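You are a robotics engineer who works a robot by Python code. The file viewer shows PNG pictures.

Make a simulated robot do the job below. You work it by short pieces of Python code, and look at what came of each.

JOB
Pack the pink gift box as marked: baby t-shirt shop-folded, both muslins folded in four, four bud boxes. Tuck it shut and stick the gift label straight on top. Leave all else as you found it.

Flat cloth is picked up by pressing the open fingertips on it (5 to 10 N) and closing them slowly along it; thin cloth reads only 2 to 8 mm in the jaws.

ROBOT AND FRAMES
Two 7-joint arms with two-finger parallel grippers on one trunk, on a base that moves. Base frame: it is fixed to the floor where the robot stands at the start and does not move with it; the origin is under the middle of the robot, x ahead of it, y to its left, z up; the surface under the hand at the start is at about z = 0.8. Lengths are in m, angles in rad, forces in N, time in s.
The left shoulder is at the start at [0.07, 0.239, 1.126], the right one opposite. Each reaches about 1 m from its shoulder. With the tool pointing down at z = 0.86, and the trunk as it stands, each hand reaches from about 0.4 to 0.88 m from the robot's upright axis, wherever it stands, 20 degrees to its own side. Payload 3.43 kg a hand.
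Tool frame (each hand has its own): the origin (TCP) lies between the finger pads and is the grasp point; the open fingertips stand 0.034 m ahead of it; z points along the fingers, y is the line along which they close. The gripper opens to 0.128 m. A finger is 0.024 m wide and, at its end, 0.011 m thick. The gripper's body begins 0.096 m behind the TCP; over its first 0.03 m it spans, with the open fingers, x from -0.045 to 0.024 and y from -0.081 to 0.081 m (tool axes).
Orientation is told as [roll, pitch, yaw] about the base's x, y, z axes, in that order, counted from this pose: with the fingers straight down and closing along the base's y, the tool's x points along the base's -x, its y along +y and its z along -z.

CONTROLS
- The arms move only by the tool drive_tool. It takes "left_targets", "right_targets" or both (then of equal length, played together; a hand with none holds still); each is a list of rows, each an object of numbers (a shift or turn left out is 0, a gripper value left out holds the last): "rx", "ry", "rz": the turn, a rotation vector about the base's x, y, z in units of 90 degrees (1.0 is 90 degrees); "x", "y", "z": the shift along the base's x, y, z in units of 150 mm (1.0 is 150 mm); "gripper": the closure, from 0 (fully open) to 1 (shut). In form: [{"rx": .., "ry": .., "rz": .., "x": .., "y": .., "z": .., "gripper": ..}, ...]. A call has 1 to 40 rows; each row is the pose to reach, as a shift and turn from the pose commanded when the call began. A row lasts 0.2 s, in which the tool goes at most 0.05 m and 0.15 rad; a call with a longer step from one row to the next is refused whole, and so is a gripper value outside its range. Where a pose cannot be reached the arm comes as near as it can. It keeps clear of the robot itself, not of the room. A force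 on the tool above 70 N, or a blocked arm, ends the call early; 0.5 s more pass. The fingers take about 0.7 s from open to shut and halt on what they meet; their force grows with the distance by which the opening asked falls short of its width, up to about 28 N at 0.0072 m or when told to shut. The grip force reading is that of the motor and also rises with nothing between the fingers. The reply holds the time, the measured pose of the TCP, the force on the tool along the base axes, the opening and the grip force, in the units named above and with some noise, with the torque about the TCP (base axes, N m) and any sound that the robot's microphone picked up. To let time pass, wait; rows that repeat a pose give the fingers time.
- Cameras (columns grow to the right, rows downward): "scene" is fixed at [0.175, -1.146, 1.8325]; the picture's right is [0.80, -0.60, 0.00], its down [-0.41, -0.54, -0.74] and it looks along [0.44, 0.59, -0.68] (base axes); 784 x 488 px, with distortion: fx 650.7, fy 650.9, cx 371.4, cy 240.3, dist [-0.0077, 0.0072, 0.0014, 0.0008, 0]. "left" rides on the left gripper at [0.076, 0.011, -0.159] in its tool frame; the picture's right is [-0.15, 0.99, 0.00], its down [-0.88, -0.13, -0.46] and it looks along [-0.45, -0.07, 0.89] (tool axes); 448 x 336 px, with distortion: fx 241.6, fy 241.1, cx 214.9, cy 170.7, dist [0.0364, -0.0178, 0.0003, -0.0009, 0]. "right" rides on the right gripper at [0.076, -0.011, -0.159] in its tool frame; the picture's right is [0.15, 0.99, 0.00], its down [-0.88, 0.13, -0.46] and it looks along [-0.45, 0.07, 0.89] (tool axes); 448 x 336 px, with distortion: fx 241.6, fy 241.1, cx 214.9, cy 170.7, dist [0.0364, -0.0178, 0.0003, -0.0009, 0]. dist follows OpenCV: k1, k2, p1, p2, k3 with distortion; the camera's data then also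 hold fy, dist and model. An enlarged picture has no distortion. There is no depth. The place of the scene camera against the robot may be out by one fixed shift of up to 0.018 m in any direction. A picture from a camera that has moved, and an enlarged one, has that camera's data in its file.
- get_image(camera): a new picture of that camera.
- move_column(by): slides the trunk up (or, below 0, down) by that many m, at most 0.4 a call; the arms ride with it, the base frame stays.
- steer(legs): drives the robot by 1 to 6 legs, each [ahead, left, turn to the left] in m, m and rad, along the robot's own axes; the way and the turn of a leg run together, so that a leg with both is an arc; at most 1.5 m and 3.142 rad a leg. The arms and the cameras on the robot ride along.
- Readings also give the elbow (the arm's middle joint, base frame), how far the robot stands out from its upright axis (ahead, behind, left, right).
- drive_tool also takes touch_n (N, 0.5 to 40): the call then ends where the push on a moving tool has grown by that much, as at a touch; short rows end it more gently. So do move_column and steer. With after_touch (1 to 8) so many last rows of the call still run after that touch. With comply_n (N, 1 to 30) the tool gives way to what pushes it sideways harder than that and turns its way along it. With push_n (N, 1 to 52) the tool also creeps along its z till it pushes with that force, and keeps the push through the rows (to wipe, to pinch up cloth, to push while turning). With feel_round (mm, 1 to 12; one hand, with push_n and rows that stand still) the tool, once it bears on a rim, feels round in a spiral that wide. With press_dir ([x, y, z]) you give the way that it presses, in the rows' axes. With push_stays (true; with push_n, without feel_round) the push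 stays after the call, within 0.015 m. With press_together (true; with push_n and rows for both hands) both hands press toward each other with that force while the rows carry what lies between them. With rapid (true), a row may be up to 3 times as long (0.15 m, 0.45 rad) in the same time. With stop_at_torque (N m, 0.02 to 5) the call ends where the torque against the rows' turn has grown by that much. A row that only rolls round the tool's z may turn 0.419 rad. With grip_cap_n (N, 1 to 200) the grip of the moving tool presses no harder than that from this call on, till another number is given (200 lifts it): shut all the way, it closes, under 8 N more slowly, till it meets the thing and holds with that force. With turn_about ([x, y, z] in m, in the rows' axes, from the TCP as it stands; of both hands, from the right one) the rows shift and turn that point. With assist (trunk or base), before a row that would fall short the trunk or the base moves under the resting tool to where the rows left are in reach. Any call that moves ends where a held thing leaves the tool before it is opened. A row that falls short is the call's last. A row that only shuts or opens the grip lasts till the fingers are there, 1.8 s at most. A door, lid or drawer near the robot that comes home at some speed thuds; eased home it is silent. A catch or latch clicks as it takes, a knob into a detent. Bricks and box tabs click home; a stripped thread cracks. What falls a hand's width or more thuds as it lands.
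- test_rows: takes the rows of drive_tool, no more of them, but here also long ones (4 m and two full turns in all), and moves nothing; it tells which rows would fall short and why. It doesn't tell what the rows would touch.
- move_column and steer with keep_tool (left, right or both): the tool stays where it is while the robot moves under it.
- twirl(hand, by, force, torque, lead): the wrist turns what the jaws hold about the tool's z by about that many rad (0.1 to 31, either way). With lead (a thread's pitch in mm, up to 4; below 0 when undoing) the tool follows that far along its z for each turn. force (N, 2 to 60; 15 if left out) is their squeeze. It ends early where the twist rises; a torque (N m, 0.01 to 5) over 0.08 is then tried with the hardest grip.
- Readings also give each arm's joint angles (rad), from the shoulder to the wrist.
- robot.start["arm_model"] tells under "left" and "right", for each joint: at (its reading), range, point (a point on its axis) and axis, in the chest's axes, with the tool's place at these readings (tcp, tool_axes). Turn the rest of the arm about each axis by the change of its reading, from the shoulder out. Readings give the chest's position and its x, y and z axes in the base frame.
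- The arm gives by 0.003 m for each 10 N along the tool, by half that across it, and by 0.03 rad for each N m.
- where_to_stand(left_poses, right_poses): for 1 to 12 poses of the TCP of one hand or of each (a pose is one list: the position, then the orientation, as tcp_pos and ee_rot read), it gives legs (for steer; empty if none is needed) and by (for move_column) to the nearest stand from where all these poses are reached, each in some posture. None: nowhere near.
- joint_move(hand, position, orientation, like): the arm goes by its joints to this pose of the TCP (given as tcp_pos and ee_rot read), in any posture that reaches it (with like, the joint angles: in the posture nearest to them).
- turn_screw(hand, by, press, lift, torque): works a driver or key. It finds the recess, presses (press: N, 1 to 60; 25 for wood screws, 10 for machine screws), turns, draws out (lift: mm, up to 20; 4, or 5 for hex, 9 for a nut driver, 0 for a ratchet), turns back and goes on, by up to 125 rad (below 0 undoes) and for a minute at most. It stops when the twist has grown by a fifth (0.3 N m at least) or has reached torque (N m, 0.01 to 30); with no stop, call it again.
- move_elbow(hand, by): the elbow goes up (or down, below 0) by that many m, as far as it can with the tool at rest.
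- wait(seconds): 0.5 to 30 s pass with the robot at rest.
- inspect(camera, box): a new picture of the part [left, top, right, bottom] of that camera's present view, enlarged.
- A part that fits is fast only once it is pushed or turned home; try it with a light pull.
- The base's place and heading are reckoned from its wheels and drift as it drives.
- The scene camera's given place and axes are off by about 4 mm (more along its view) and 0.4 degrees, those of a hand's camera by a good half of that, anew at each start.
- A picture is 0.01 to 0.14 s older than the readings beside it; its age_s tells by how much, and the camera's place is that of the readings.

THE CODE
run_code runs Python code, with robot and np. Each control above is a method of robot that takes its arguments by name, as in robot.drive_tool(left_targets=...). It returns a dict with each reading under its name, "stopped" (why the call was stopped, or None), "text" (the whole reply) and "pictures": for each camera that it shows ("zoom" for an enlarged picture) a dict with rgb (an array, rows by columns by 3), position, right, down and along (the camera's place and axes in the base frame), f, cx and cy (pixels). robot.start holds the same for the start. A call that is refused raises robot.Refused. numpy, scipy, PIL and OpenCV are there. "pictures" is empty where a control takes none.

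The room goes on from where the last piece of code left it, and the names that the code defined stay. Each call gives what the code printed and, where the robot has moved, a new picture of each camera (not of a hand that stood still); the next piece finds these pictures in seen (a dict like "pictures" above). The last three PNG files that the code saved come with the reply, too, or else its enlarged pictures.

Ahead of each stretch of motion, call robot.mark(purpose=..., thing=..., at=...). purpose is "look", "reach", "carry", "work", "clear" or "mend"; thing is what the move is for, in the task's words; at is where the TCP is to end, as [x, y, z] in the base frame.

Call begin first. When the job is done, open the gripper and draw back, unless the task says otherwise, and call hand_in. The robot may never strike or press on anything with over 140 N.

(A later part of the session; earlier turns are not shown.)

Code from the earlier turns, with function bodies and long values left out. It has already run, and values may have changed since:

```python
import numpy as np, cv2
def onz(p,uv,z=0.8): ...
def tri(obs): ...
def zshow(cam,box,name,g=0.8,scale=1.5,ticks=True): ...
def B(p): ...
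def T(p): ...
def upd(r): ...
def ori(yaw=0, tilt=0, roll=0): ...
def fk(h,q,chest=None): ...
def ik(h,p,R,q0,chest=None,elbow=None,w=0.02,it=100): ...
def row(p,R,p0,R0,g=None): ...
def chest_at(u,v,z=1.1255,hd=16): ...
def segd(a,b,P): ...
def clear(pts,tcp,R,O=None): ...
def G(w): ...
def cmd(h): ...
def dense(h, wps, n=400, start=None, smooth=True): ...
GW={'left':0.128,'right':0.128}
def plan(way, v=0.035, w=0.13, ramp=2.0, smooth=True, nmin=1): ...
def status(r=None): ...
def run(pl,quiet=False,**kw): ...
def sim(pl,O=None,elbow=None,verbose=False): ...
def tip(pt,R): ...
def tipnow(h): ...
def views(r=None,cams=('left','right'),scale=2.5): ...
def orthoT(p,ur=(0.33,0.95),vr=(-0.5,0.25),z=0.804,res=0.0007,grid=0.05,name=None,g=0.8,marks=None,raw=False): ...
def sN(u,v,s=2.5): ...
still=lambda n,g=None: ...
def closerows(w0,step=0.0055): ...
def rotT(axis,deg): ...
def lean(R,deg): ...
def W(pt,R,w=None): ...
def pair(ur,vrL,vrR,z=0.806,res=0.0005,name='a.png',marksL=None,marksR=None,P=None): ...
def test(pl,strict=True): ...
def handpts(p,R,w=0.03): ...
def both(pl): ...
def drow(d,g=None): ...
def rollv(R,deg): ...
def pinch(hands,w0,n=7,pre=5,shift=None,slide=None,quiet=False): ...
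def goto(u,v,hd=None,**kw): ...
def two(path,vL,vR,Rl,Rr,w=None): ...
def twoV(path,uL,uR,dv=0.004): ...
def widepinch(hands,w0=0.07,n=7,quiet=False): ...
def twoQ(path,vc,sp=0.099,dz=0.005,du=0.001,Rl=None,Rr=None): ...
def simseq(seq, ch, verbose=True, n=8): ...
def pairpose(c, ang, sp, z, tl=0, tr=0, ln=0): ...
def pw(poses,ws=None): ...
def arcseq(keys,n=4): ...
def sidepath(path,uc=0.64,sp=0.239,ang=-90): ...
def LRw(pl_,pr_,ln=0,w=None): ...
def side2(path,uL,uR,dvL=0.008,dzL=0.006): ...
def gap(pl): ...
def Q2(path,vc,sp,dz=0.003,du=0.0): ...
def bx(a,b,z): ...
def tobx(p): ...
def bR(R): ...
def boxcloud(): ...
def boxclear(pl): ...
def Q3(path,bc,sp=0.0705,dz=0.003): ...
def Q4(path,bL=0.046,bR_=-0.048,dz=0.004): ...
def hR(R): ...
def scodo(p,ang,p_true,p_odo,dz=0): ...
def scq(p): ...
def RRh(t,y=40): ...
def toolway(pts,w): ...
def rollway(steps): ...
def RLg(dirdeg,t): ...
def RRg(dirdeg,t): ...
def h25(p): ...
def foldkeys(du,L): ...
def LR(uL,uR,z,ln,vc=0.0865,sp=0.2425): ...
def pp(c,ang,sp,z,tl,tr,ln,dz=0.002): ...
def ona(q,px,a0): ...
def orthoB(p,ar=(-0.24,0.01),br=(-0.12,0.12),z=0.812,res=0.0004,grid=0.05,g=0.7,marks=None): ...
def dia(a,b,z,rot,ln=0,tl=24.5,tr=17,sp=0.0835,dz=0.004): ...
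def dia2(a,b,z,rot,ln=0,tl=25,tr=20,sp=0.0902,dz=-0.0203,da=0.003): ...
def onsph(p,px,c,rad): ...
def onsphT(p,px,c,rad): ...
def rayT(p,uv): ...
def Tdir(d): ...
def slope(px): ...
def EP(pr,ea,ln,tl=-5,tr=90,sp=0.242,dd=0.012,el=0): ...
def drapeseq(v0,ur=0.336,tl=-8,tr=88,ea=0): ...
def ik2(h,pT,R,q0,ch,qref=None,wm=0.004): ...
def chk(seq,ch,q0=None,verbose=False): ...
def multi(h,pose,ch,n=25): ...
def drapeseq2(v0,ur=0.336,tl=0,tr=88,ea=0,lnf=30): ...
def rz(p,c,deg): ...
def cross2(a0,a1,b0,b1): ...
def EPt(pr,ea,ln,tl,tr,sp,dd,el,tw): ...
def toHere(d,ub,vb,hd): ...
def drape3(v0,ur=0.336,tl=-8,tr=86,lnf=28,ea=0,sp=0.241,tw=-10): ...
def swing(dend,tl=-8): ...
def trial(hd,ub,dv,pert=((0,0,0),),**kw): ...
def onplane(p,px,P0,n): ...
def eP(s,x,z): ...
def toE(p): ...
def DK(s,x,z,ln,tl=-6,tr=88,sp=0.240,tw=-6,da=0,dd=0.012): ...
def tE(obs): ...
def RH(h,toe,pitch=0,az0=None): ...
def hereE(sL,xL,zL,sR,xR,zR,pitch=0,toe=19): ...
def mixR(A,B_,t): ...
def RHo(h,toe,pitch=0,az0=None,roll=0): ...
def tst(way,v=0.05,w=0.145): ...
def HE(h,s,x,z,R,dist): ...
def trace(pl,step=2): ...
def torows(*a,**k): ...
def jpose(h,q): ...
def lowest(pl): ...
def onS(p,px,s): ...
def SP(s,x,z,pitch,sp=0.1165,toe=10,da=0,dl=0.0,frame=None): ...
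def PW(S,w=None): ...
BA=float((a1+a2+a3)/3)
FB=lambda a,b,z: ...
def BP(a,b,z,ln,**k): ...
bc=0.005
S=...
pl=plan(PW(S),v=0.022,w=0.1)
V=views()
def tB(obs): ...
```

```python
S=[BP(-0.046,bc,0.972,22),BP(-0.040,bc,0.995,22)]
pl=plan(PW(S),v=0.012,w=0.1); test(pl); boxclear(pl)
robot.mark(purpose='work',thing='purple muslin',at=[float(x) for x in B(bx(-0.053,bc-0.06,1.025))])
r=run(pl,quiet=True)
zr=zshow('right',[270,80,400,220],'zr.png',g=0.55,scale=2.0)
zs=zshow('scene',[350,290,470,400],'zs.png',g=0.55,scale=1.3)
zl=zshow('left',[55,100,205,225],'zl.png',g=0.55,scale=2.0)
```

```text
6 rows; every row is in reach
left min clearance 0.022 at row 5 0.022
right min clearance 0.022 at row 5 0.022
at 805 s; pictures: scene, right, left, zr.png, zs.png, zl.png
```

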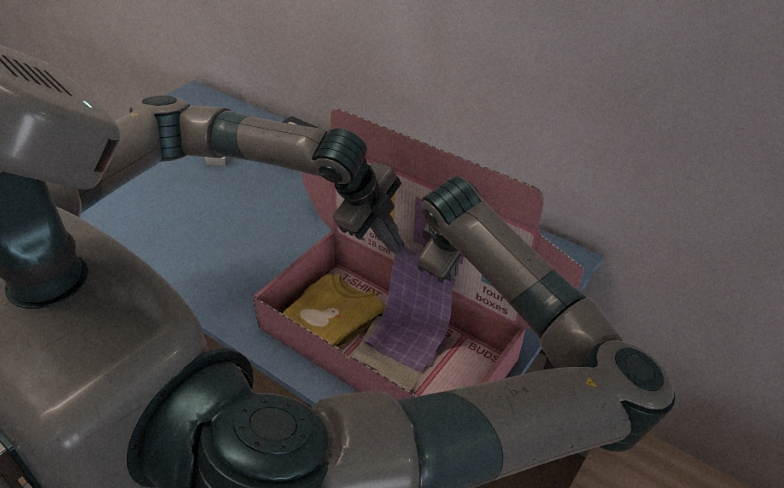

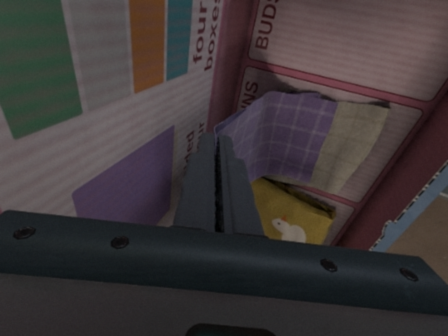

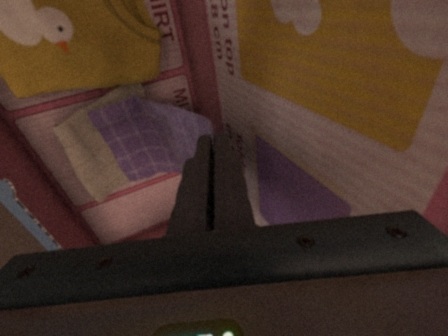

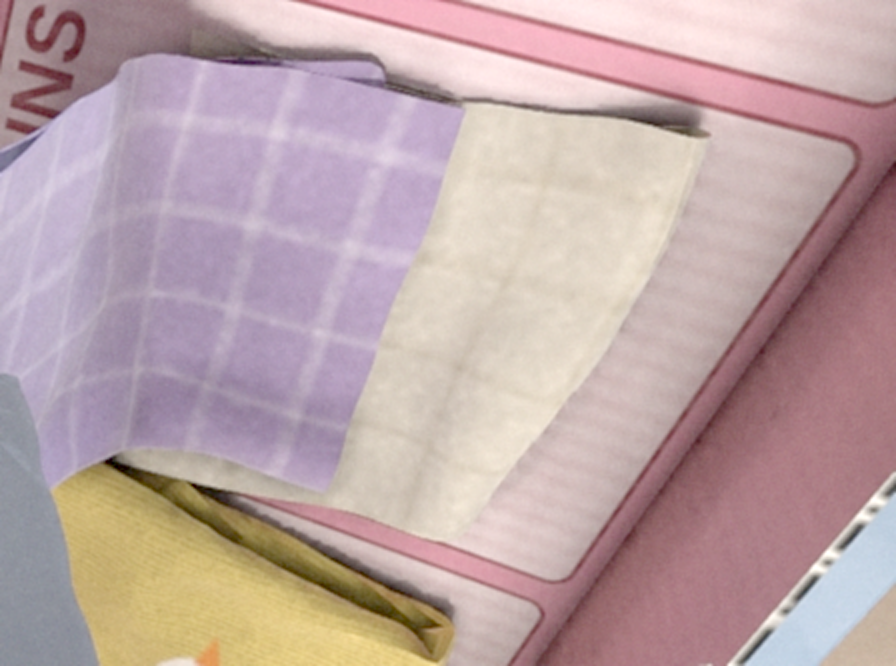

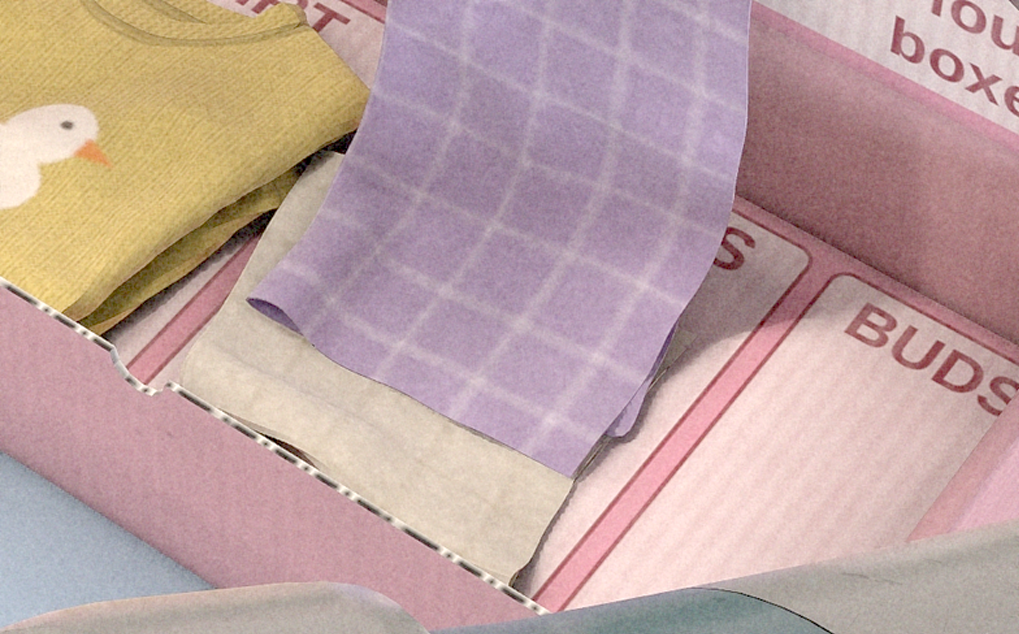

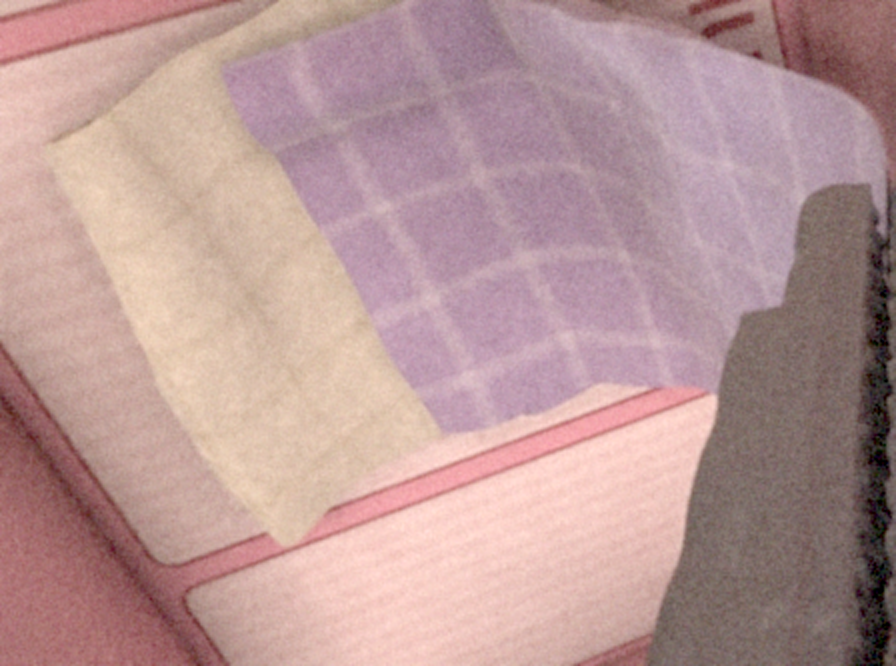

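```python
S=[BP(-0.046,bc+0.002,1.035,21),BP(-0.058,bc+0.003,1.082,17)]
pl=plan(PW(S),v=0.016,w=0.1); test(pl); boxclear(pl)
robot.mark(purpose='mend',thing='purple muslin',at=[float(x) for x in B(bx(-0.068,bc-0.06,1.115))])
r=run(pl,quiet=True)
robot.wait(seconds=0.6)
zr=zshow('right',[200,70,340,200],'zr.png',g=0.55,scale=2.0)
zs=zshow('scene',[360,270,480,380],'zs.png',g=0.55,scale=1.3)
zl=zshow('left',[100,70,240,200],'zl.png',g=0.55,scale=2.0)
```

```text
8 rows; every row is in reach
left min clearance 0.023 at row 0 0.031
right min clearance 0.023 at row 0 0.031
at 809 s; pictures: scene, right, left, zr.png, zs.png, zl.png
```

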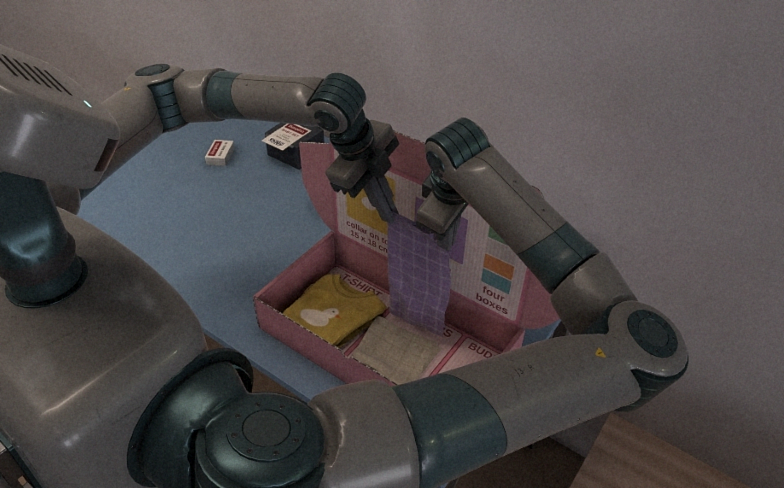

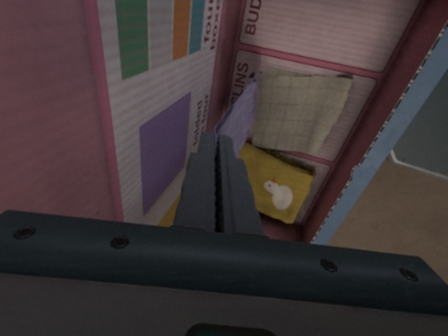

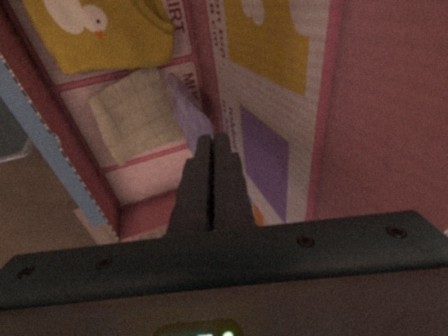

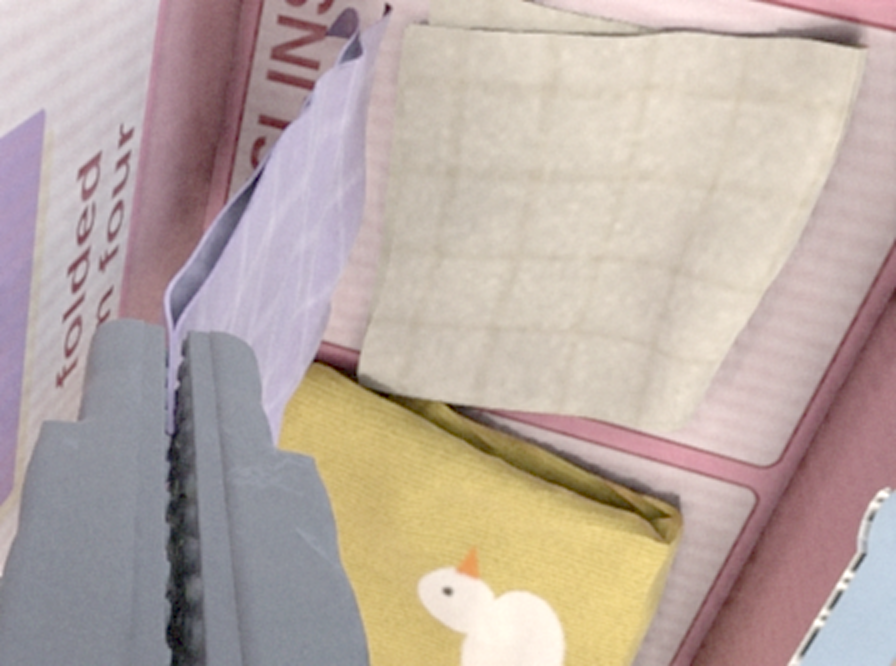

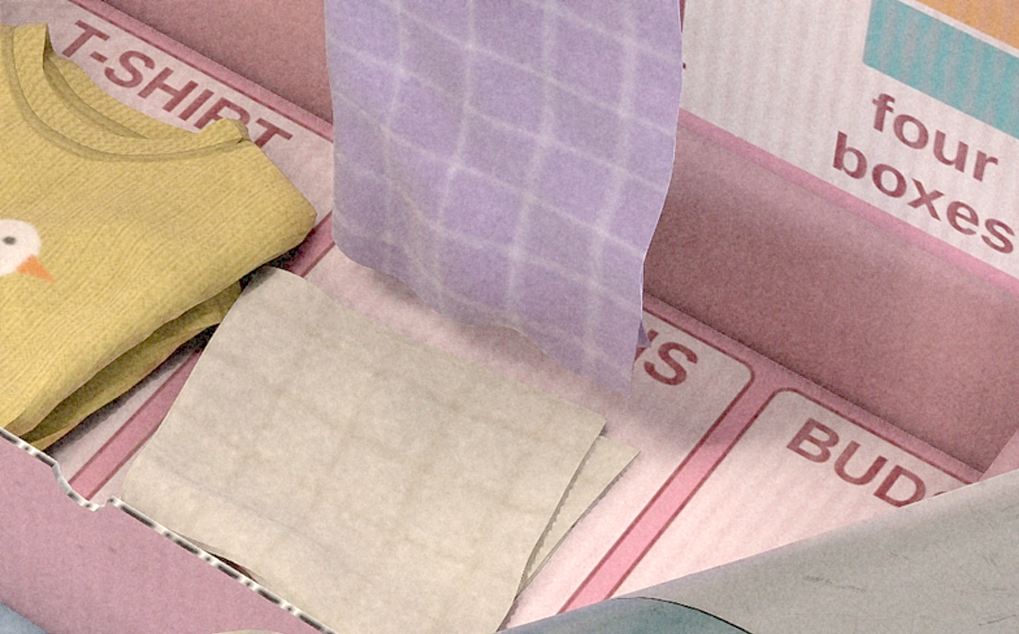

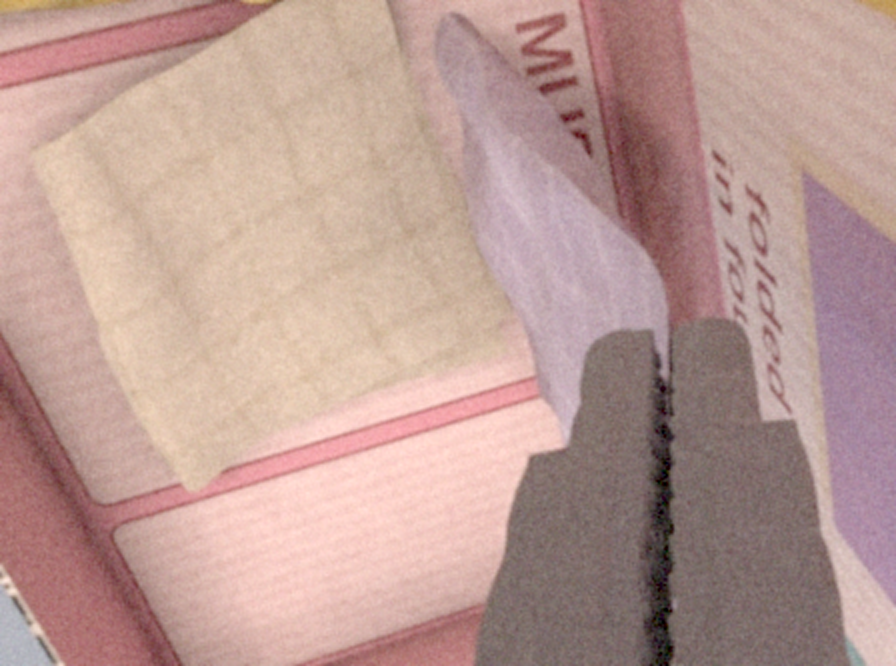

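```python
zr=zshow('right',[222,58,297,114],'zr.png',g=0.5,scale=2.2)
zs=zshow('scene',[410,300,475,345],'zs.png',g=0.5,scale=1.3)
print(tobx(tipnow('left')),tobx(tipnow('right')))
```

```text
[-0.0585  0.0674  1.0815] [-0.0582 -0.0495  1.0818]
at 809 s; pictures: zr.png, zs.png
```

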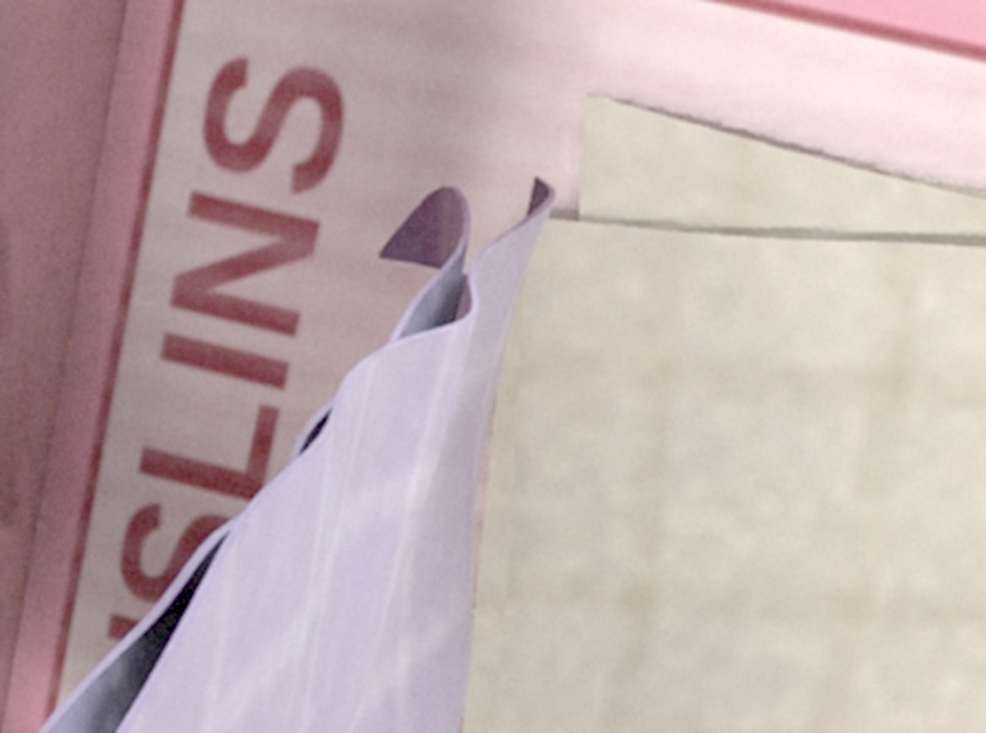

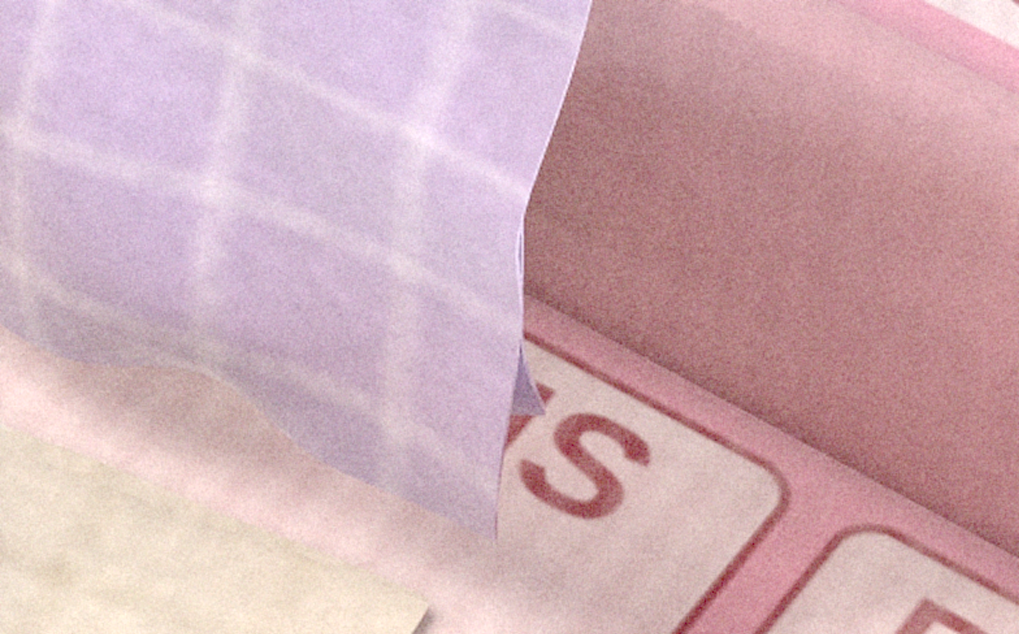

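```python
bc=0.006
S=[BP(-0.074,bc,1.069,14),BP(-0.094,bc,1.056,14),BP(-0.134,bc,1.032,14),BP(-0.182,bc,0.989,12),BP(-0.208,bc,0.955,10)]
pl=plan(PW(S),v=0.018,w=0.1); test(pl); boxclear(pl)
robot.mark(purpose='work',thing='purple muslin',at=[float(x) for x in B(bx(-0.214,bc-0.06,0.988))])
r=run(pl,quiet=True)
zr=zshow('right',[80,50,240,200],'zr.png',g=0.55,scale=2.0)
zs=zshow('scene',[330,270,470,400],'zs.png',g=0.55,scale=1.3)
zl=zshow('left',[190,40,350,190],'zl.png',g=0.55,scale=2.0)
```

```text
13 rows; every row is in reach
left min clearance 0.031 at row 0 0.057
right min clearance 0.031 at row 0 0.057
at 812 s; pictures: scene, right, left, zr.png, zs.png, zl.png
```

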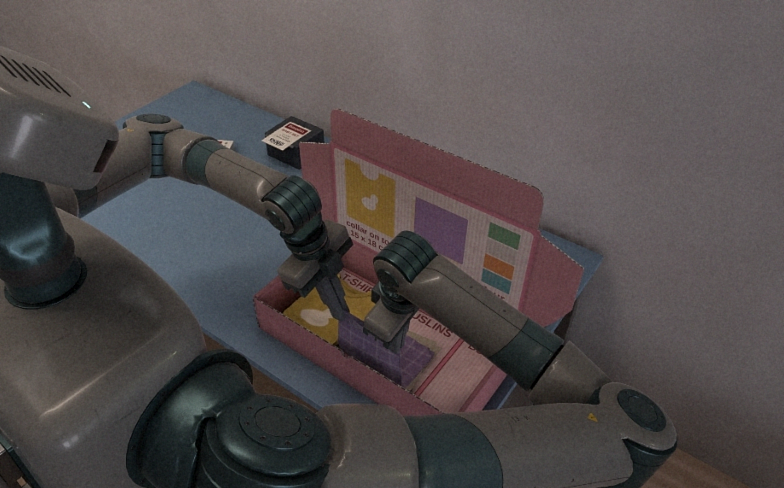

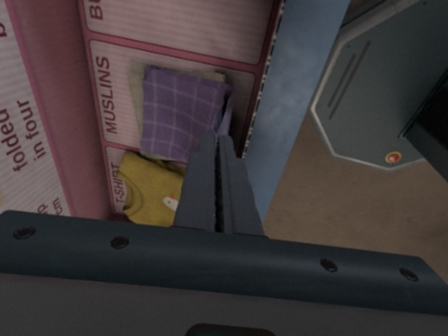

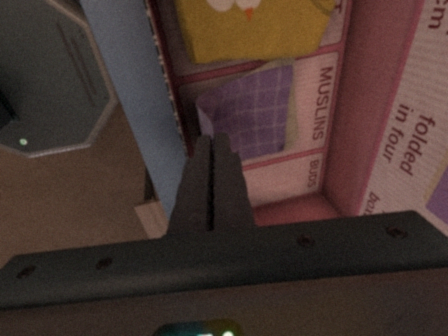

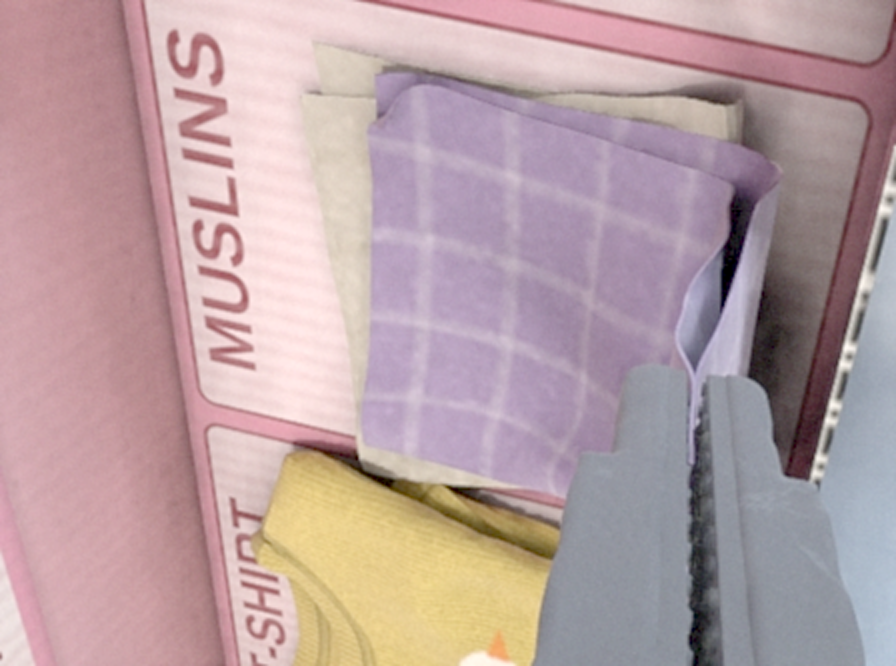

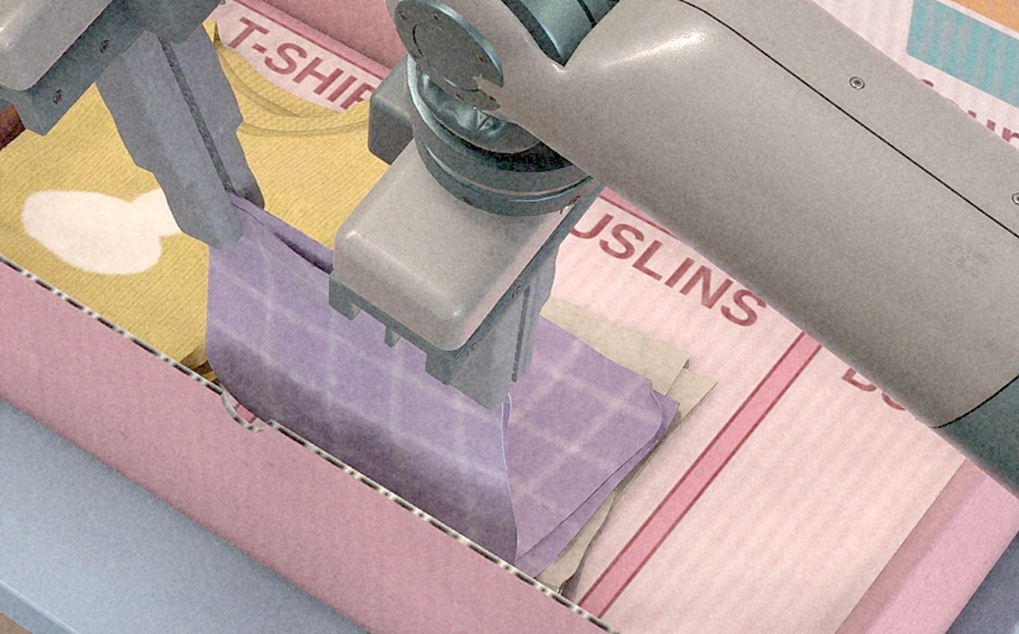

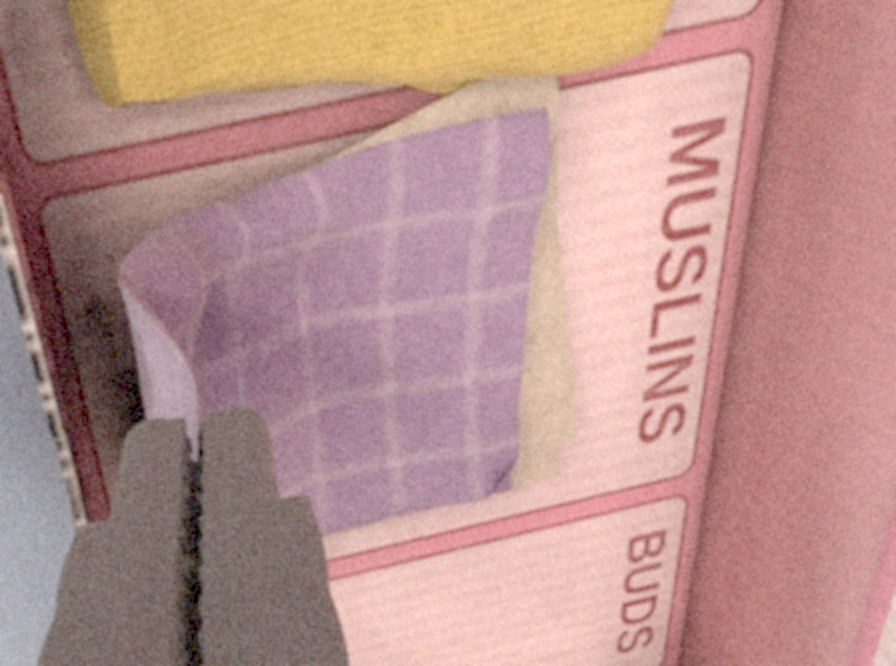

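```python
print('open',tB([(zr,(377,74)),(zl,(512,489))]),np.round(tobx(T(onz(zr,(377,74),0.813))),4))
print('fold',tB([(zr,(364,445)),(zl,(549,110))]))
print('curl tip',[np.round(tobx(T(onz(zr,(368,126),z))),4) for z in (0.815,0.825)],'curl base',np.round(tobx(T(onz(zr,(420,85),0.815))),4))
for px in [(630,118),(740,147),(620,148),(730,182)]: print(px,np.round(tobx(T(onz(zr,px,0.815))),4))
for px in [(400,138),(300,175),(180,218)]: print(px,np.round(tobx(T(onz(zl,px,0.82))),4))
print(tobx(tipnow('left')),tobx(tipnow('right')))
```

```text
open (array([-0.0772, -0.0621,  0.8066]), [array([-1.,  0.]), array([-1., -0.])]) [-0.0804 -0.0641  0.813 ]
fold (array([-0.0692,  0.0748,  0.8086]), [array([1., 0.]), array([ 2., -0.])])
curl tip [array([-0.0779, -0.0487,  0.815 ]), array([-0.0826, -0.0522,  0.825 ])] curl base [-0.0949 -0.0641  0.815 ]
(630, 118) [-0.1596 -0.0674  0.815 ]
(740, 147) [-0.193  -0.0658  0.815 ]
(620, 148) [-0.1576 -0.0582  0.815 ]
(730, 182) [-0.1918 -0.0552  0.815 ]
(400, 138) [-0.1211  0.0794  0.82  ]
(300, 175) [-0.1516  0.075   0.82  ]
(180, 218) [-0.1884  0.07    0.82  ]
[-0.209   0.0648  0.9554] [-0.2084 -0.0515  0.9555]
at 812 s; pictures: none, as the robot has not moved
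```

```python
bc=0.007
S=[BP(-0.192,bc,0.926,8,da=-1),BP(-0.162,bc,0.896,4,da=-2),BP(-0.132,bc,0.869,0,da=-3),BP(-0.113,bc,0.846,-4,da=-4),BP(-0.104,bc,0.829,-5,da=-4)]
pl=plan(PW(S),v=0.018,w=0.1); test(pl); boxclear(pl); both(pl)
robot.mark(purpose='work',thing='purple muslin',at=[float(x) for x in B(bx(-0.10,bc-0.06,0.862))])
r=run(pl)
V=views()
zs=zshow('scene',[330,280,470,410],'zs.png',g=0.55,scale=1.3)
```

```text
12 rows; every row is in reach
left min clearance 0.011 at row 11 0.011
right min clearance 0.021 at row 11 0.021
left err 0.0 {'upper': 0.17, 'fore': 0.035, 'hand': 0.035} q [ 1.11  0.4  -1.48  1.46  1.33 -1.33 -0.56] el [ 0.3811 -0.3518  1.1531]
right err 0.0 {'upper': 0.22, 'fore': 0.049, 'hand': 0.049} q [ 1.04  0.41 -1.37  1.49  1.25 -1.39 -0.51] el [ 0.2552 -1.1015  1.1311]
hand-hand 0.073 arm-hand 0.112
stopped: None
  > left joints allow a turn about the tool's z of: [2.443, -3.665]
  > right joints allow a turn about the tool's z of: [4.014, -2.443]
left T [ 0.4972 -0.6879  0.8627] z-ax [-0.11 -0.16 -0.98] y-ax [ 0.98 -0.18 -0.08] F [0.3 0.5 0.3] w 0.0023 gf 28.2 q [ 1.1   0.42 -1.46  1.49  1.31 -1.34 -0.55] el [ 0.378 -0.348  1.151]
right T [ 0.4745 -0.8141  0.8635] z-ax [-0.05  0.19 -0.98] y-ax [-0.98  0.18  0.09] F [0.9 0.3 1.6] w 0.0023 gf 28.1 q [ 1.03  0.42 -1.36  1.51  1.24 -1.4  -0.5 ] el [ 0.252 -1.104  1.13 ]
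t 815.2 chest [-0.1004 -0.6623  1.3315] base [0.0789, -0.665, 0.129]
at 815 s; pictures: scene, right, left, left.png, right.png, zs.png
```

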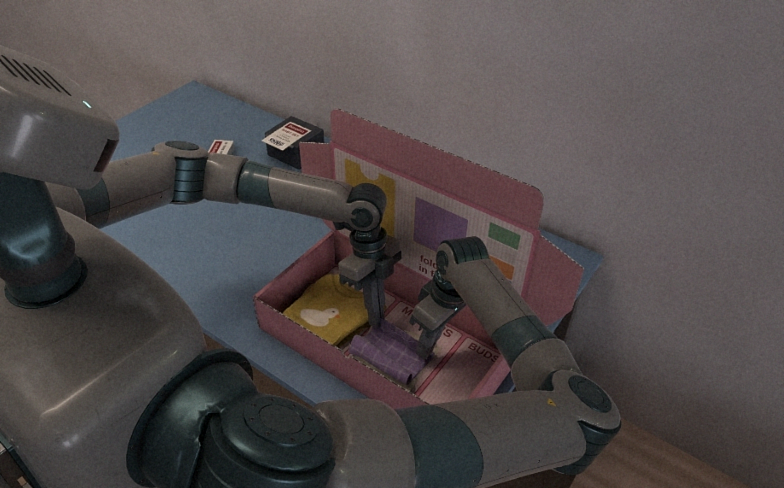

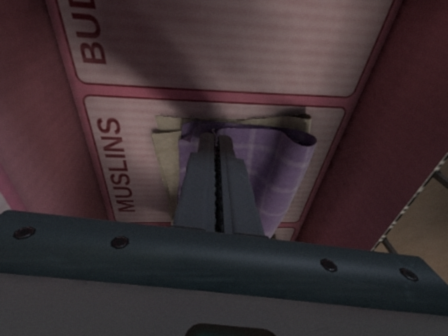

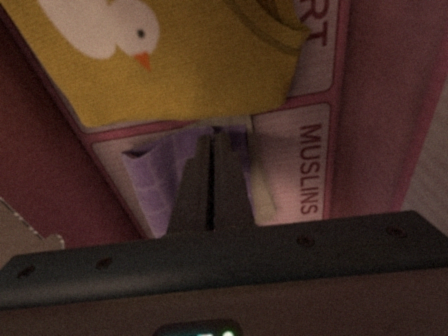

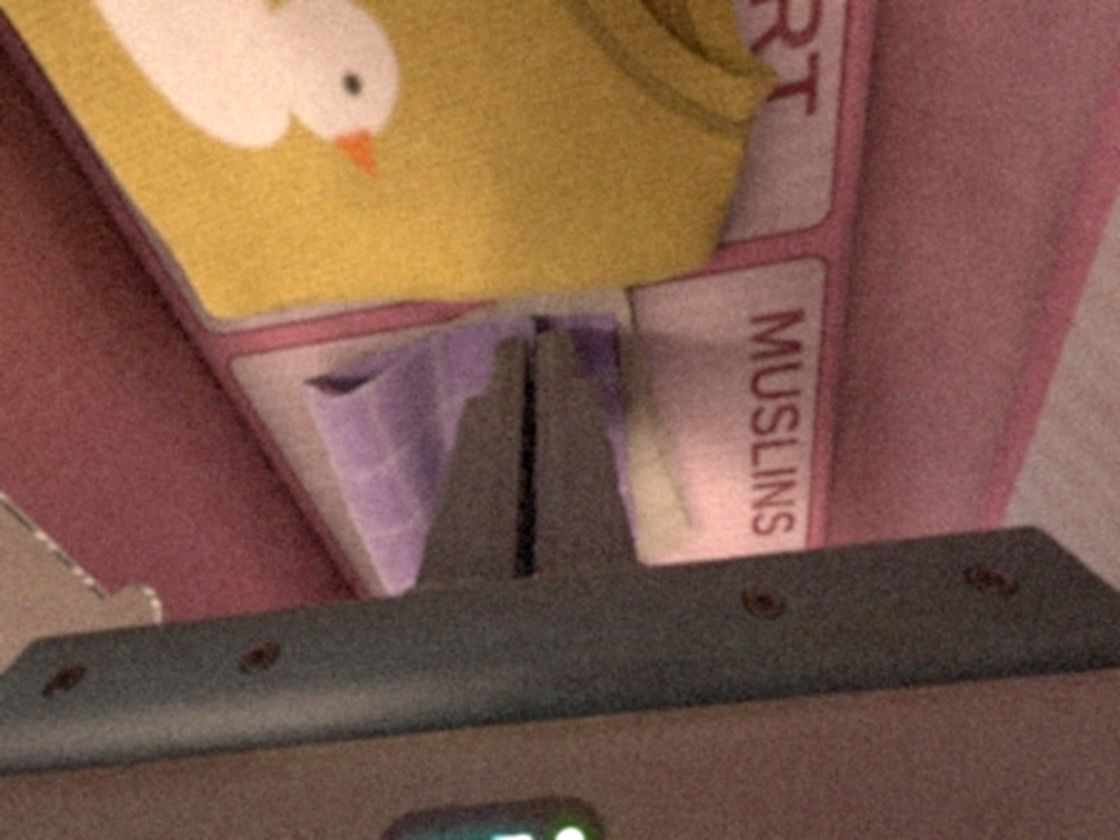

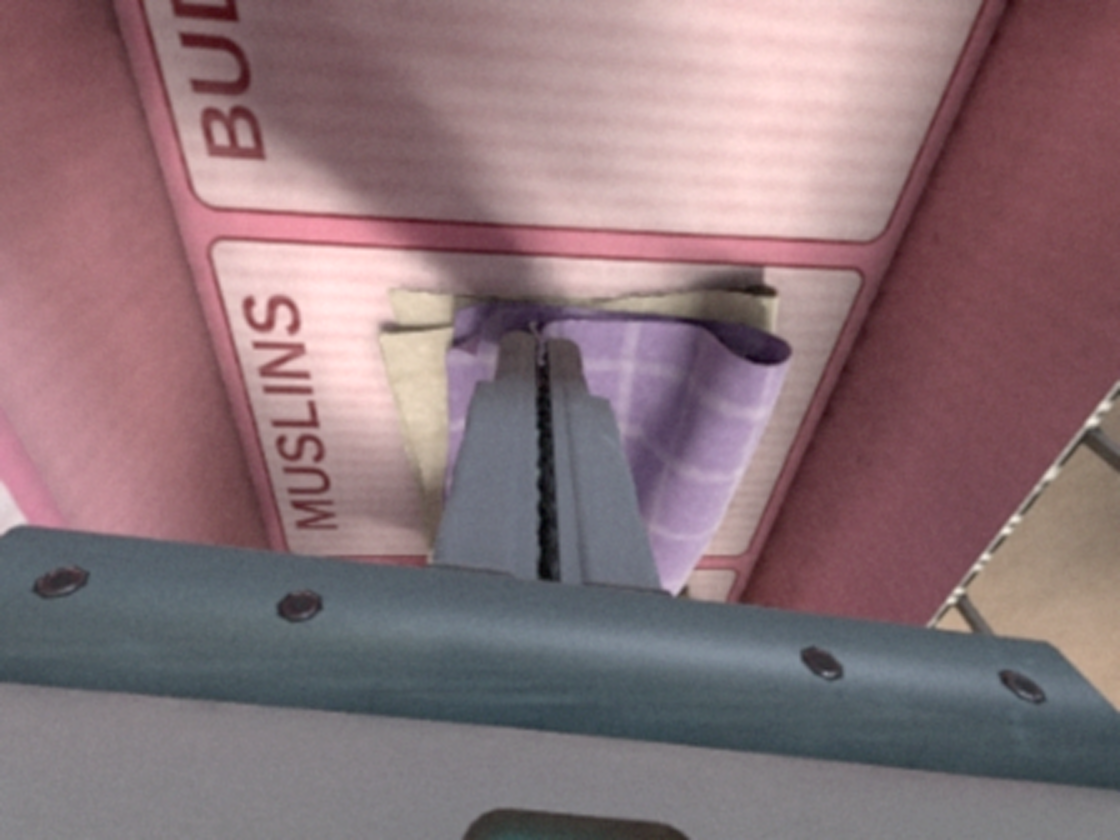

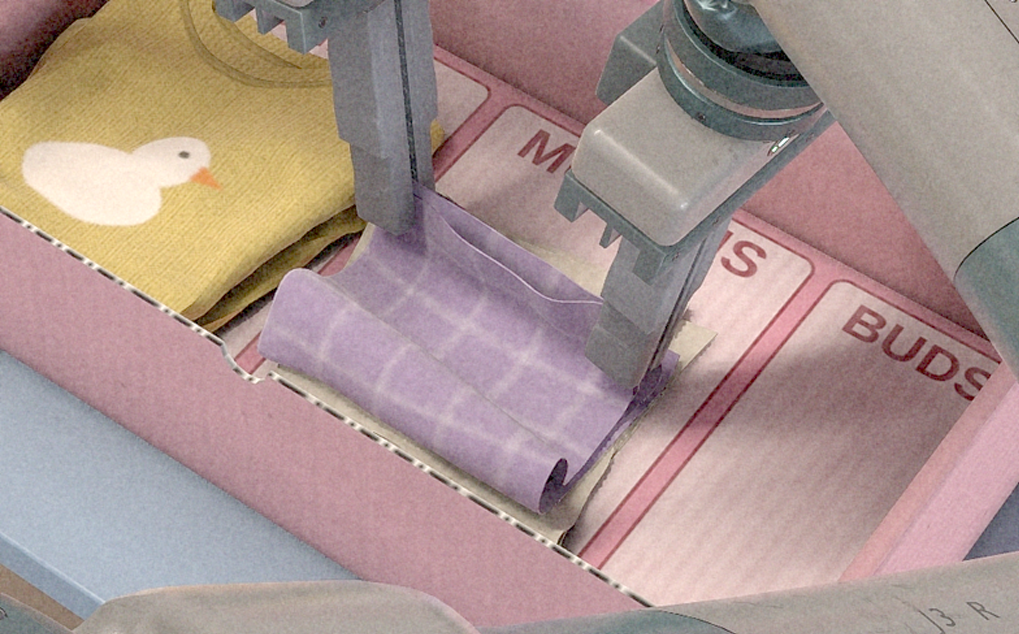

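```python
robot.mark(purpose='clear',thing='purple muslin',at=[float(x) for x in B(bx(-0.09,bc-0.06,0.93))])
r=upd(robot.drive_tool(left_targets=[{'gripper':G(0.015)}],right_targets=[{'gripper':G(0.015)}])); GW['left']=GW['right']=0.015
S=[BP(-0.090,bc,0.827,2,da=-4),BP(-0.074,bc,0.8245,9,da=-3),BP(-0.058,bc,0.824,16,da=-2),BP(-0.054,bc,0.835,18,da=-1),BP(-0.075,bc,0.885,12,da=0)]
pl=plan(PW(S,0.015),v=0.012,w=0.08); test(pl); boxclear(pl)
r=run(pl)
V=views()
zs=zshow('scene',[330,280,470,410],'zs.png',g=0.55,scale=1.3)
```

```text
13 rows; every row is in reach
left min clearance 0.012 at row 0 0.033
right min clearance 0.023 at row 0 0.033
stopped: None
  > left joints allow a turn about the tool's z of: [2.967, -4.189]
  > right joints allow a turn about the tool's z of: [4.363, -2.793]
left T [ 0.5126 -0.6892  0.9182] z-ax [ 0.18 -0.19 -0.96] y-ax [ 0.97 -0.11  0.21] F [ 0.2  0.6 -1.3] w 0.0152 gf 0.1 q [ 1.14  0.49 -1.47  1.76  1.02 -1.32 -0.27] el [ 0.379 -0.317  1.171]
right T [ 0.4982 -0.8169  0.918 ] z-ax [ 0.22  0.15 -0.96] y-ax [-0.97  0.1  -0.21] F [ 0.4 -0.7 -0.5] w 0.0152 gf 0.1 q [ 1.09  0.49 -1.38  1.74  1.02 -1.35 -0.41] el [ 0.25  -1.131  1.154]
t 823.8 chest [-0.1003 -0.6624  1.3306] base [0.0789, -0.665, 0.129]
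at 824 s; pictures: scene, right, left, left.png, right.png, zs.png
```

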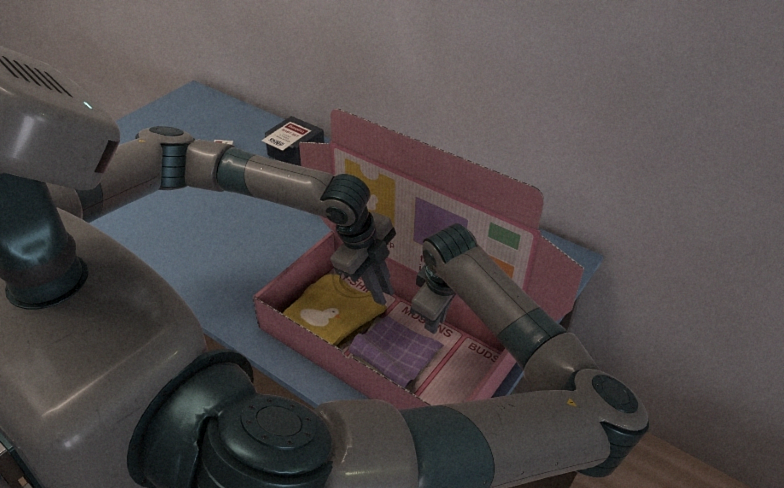

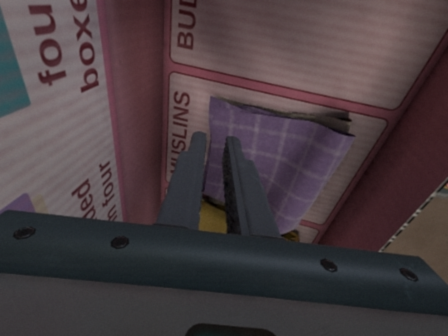

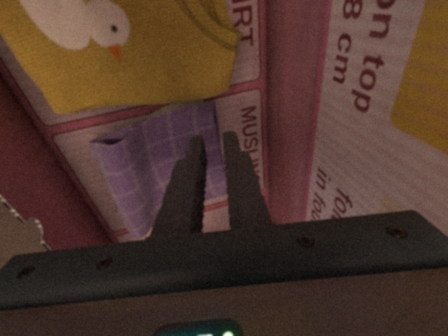

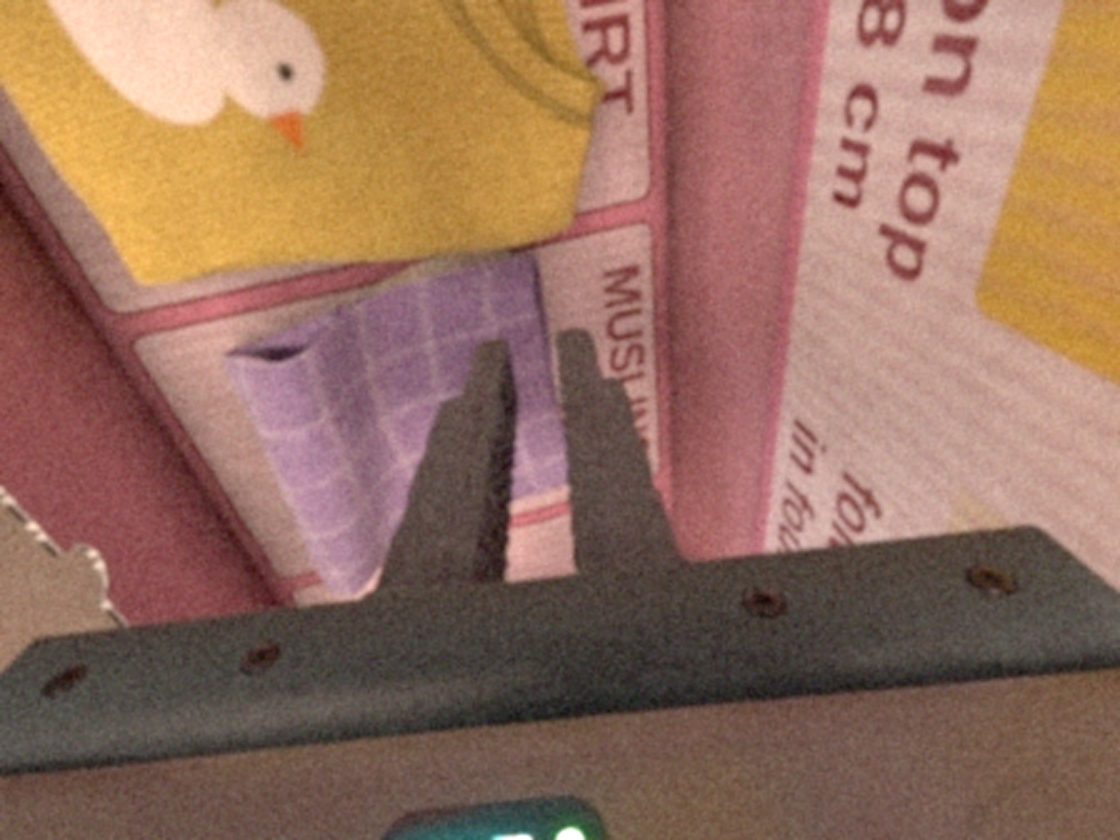

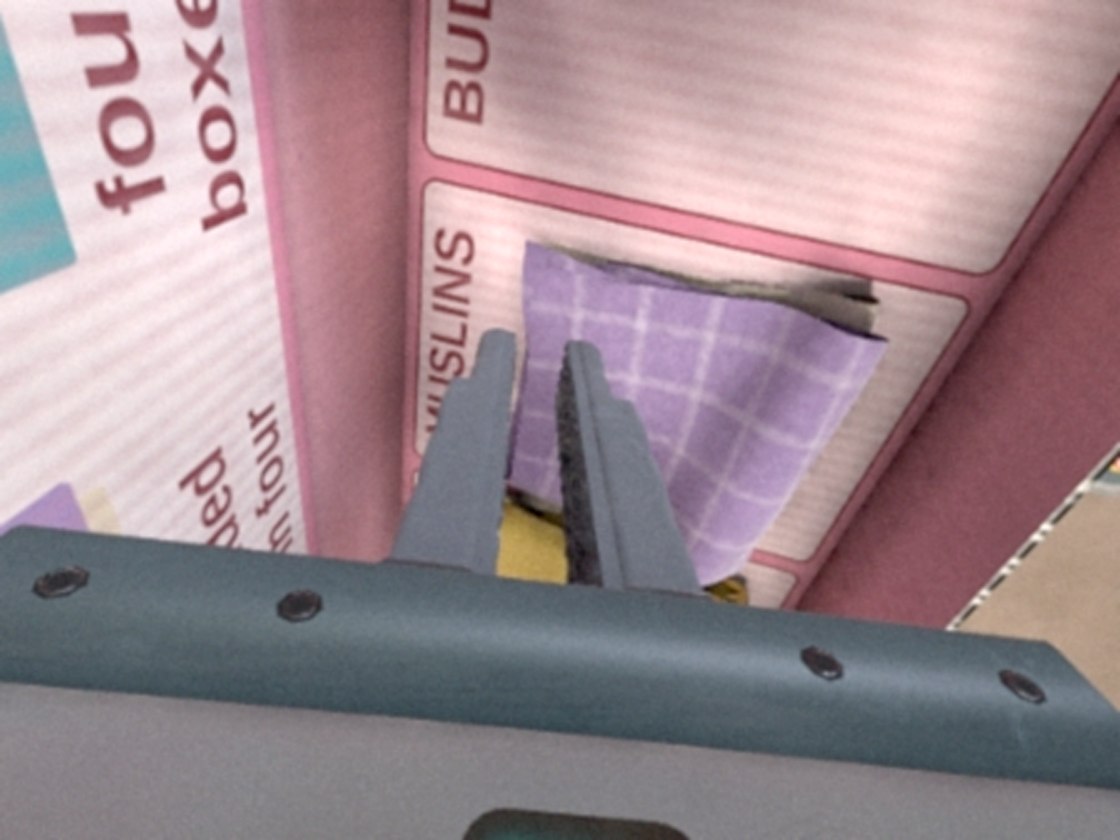

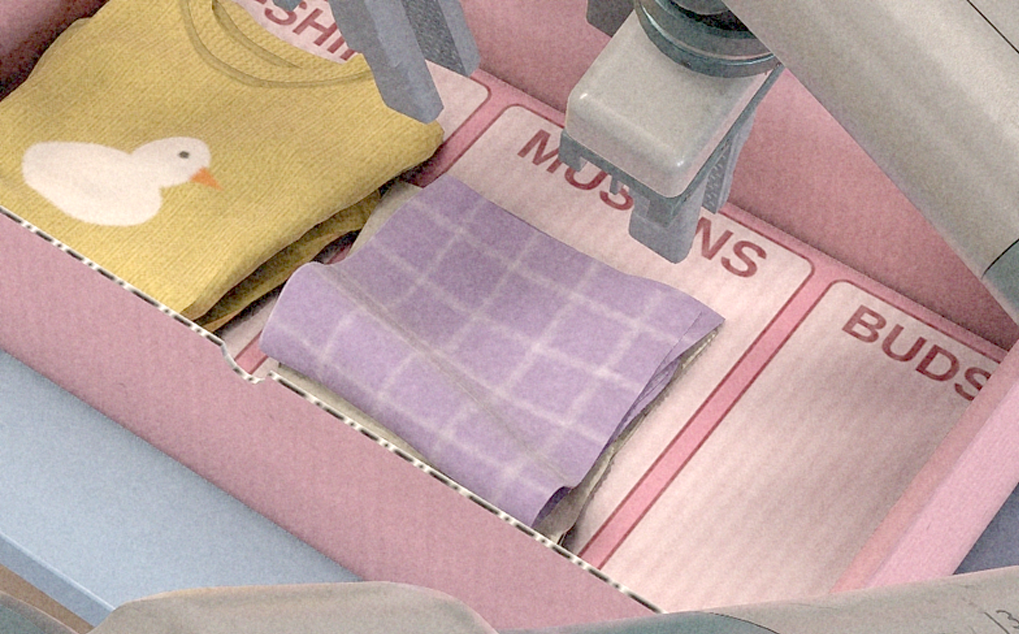

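```python
zr=zshow('right',[195,85,365,170],'zr.png',g=0.55,scale=2.4)
zl=zshow('left',[80,85,230,180],'zl.png',g=0.55,scale=2.2)
zs=zshow('scene',[395,325,460,395],'zs.png',g=0.55,scale=1.3)
print('top open corner',np.round(tobx(T(onz(V['right'],h25((527,240)),0.817))),4),'top fold corner',np.round(tobx(T(onz(V['left'],h25((533,250)),0.817))),4))
print('front fold',np.round(tobx(T(onz(V['right'],h25((886,340)),0.818))),4),np.round(tobx(T(onz(V['left'],h25((227,353)),0.818))),4))
for px in [(330,312),(300,352),(275,362),(250,360)]: print(px,[np.round(tobx(T(onz(V['left'],h25(px),z))),3) for z in (0.82,0.835)])
```

```text
top open corner [-0.0519 -0.0705  0.817 ] top fold corner [-0.059   0.0825  0.817 ]
front fold [-0.2014 -0.0643  0.818 ] [-0.1904  0.069   0.818 ]
(330, 312) [array([-0.146,  0.077,  0.82 ]), array([-0.143,  0.083,  0.835])]
(300, 352) [array([-0.163,  0.063,  0.82 ]), array([-0.159,  0.07 ,  0.835])]
(275, 362) [array([-0.174,  0.061,  0.82 ]), array([-0.17 ,  0.068,  0.835])]
(250, 360) [array([-0.183,  0.065,  0.82 ]), array([-0.178,  0.072,  0.835])]
at 824 s; pictures: zr.png, zl.png, zs.png
```

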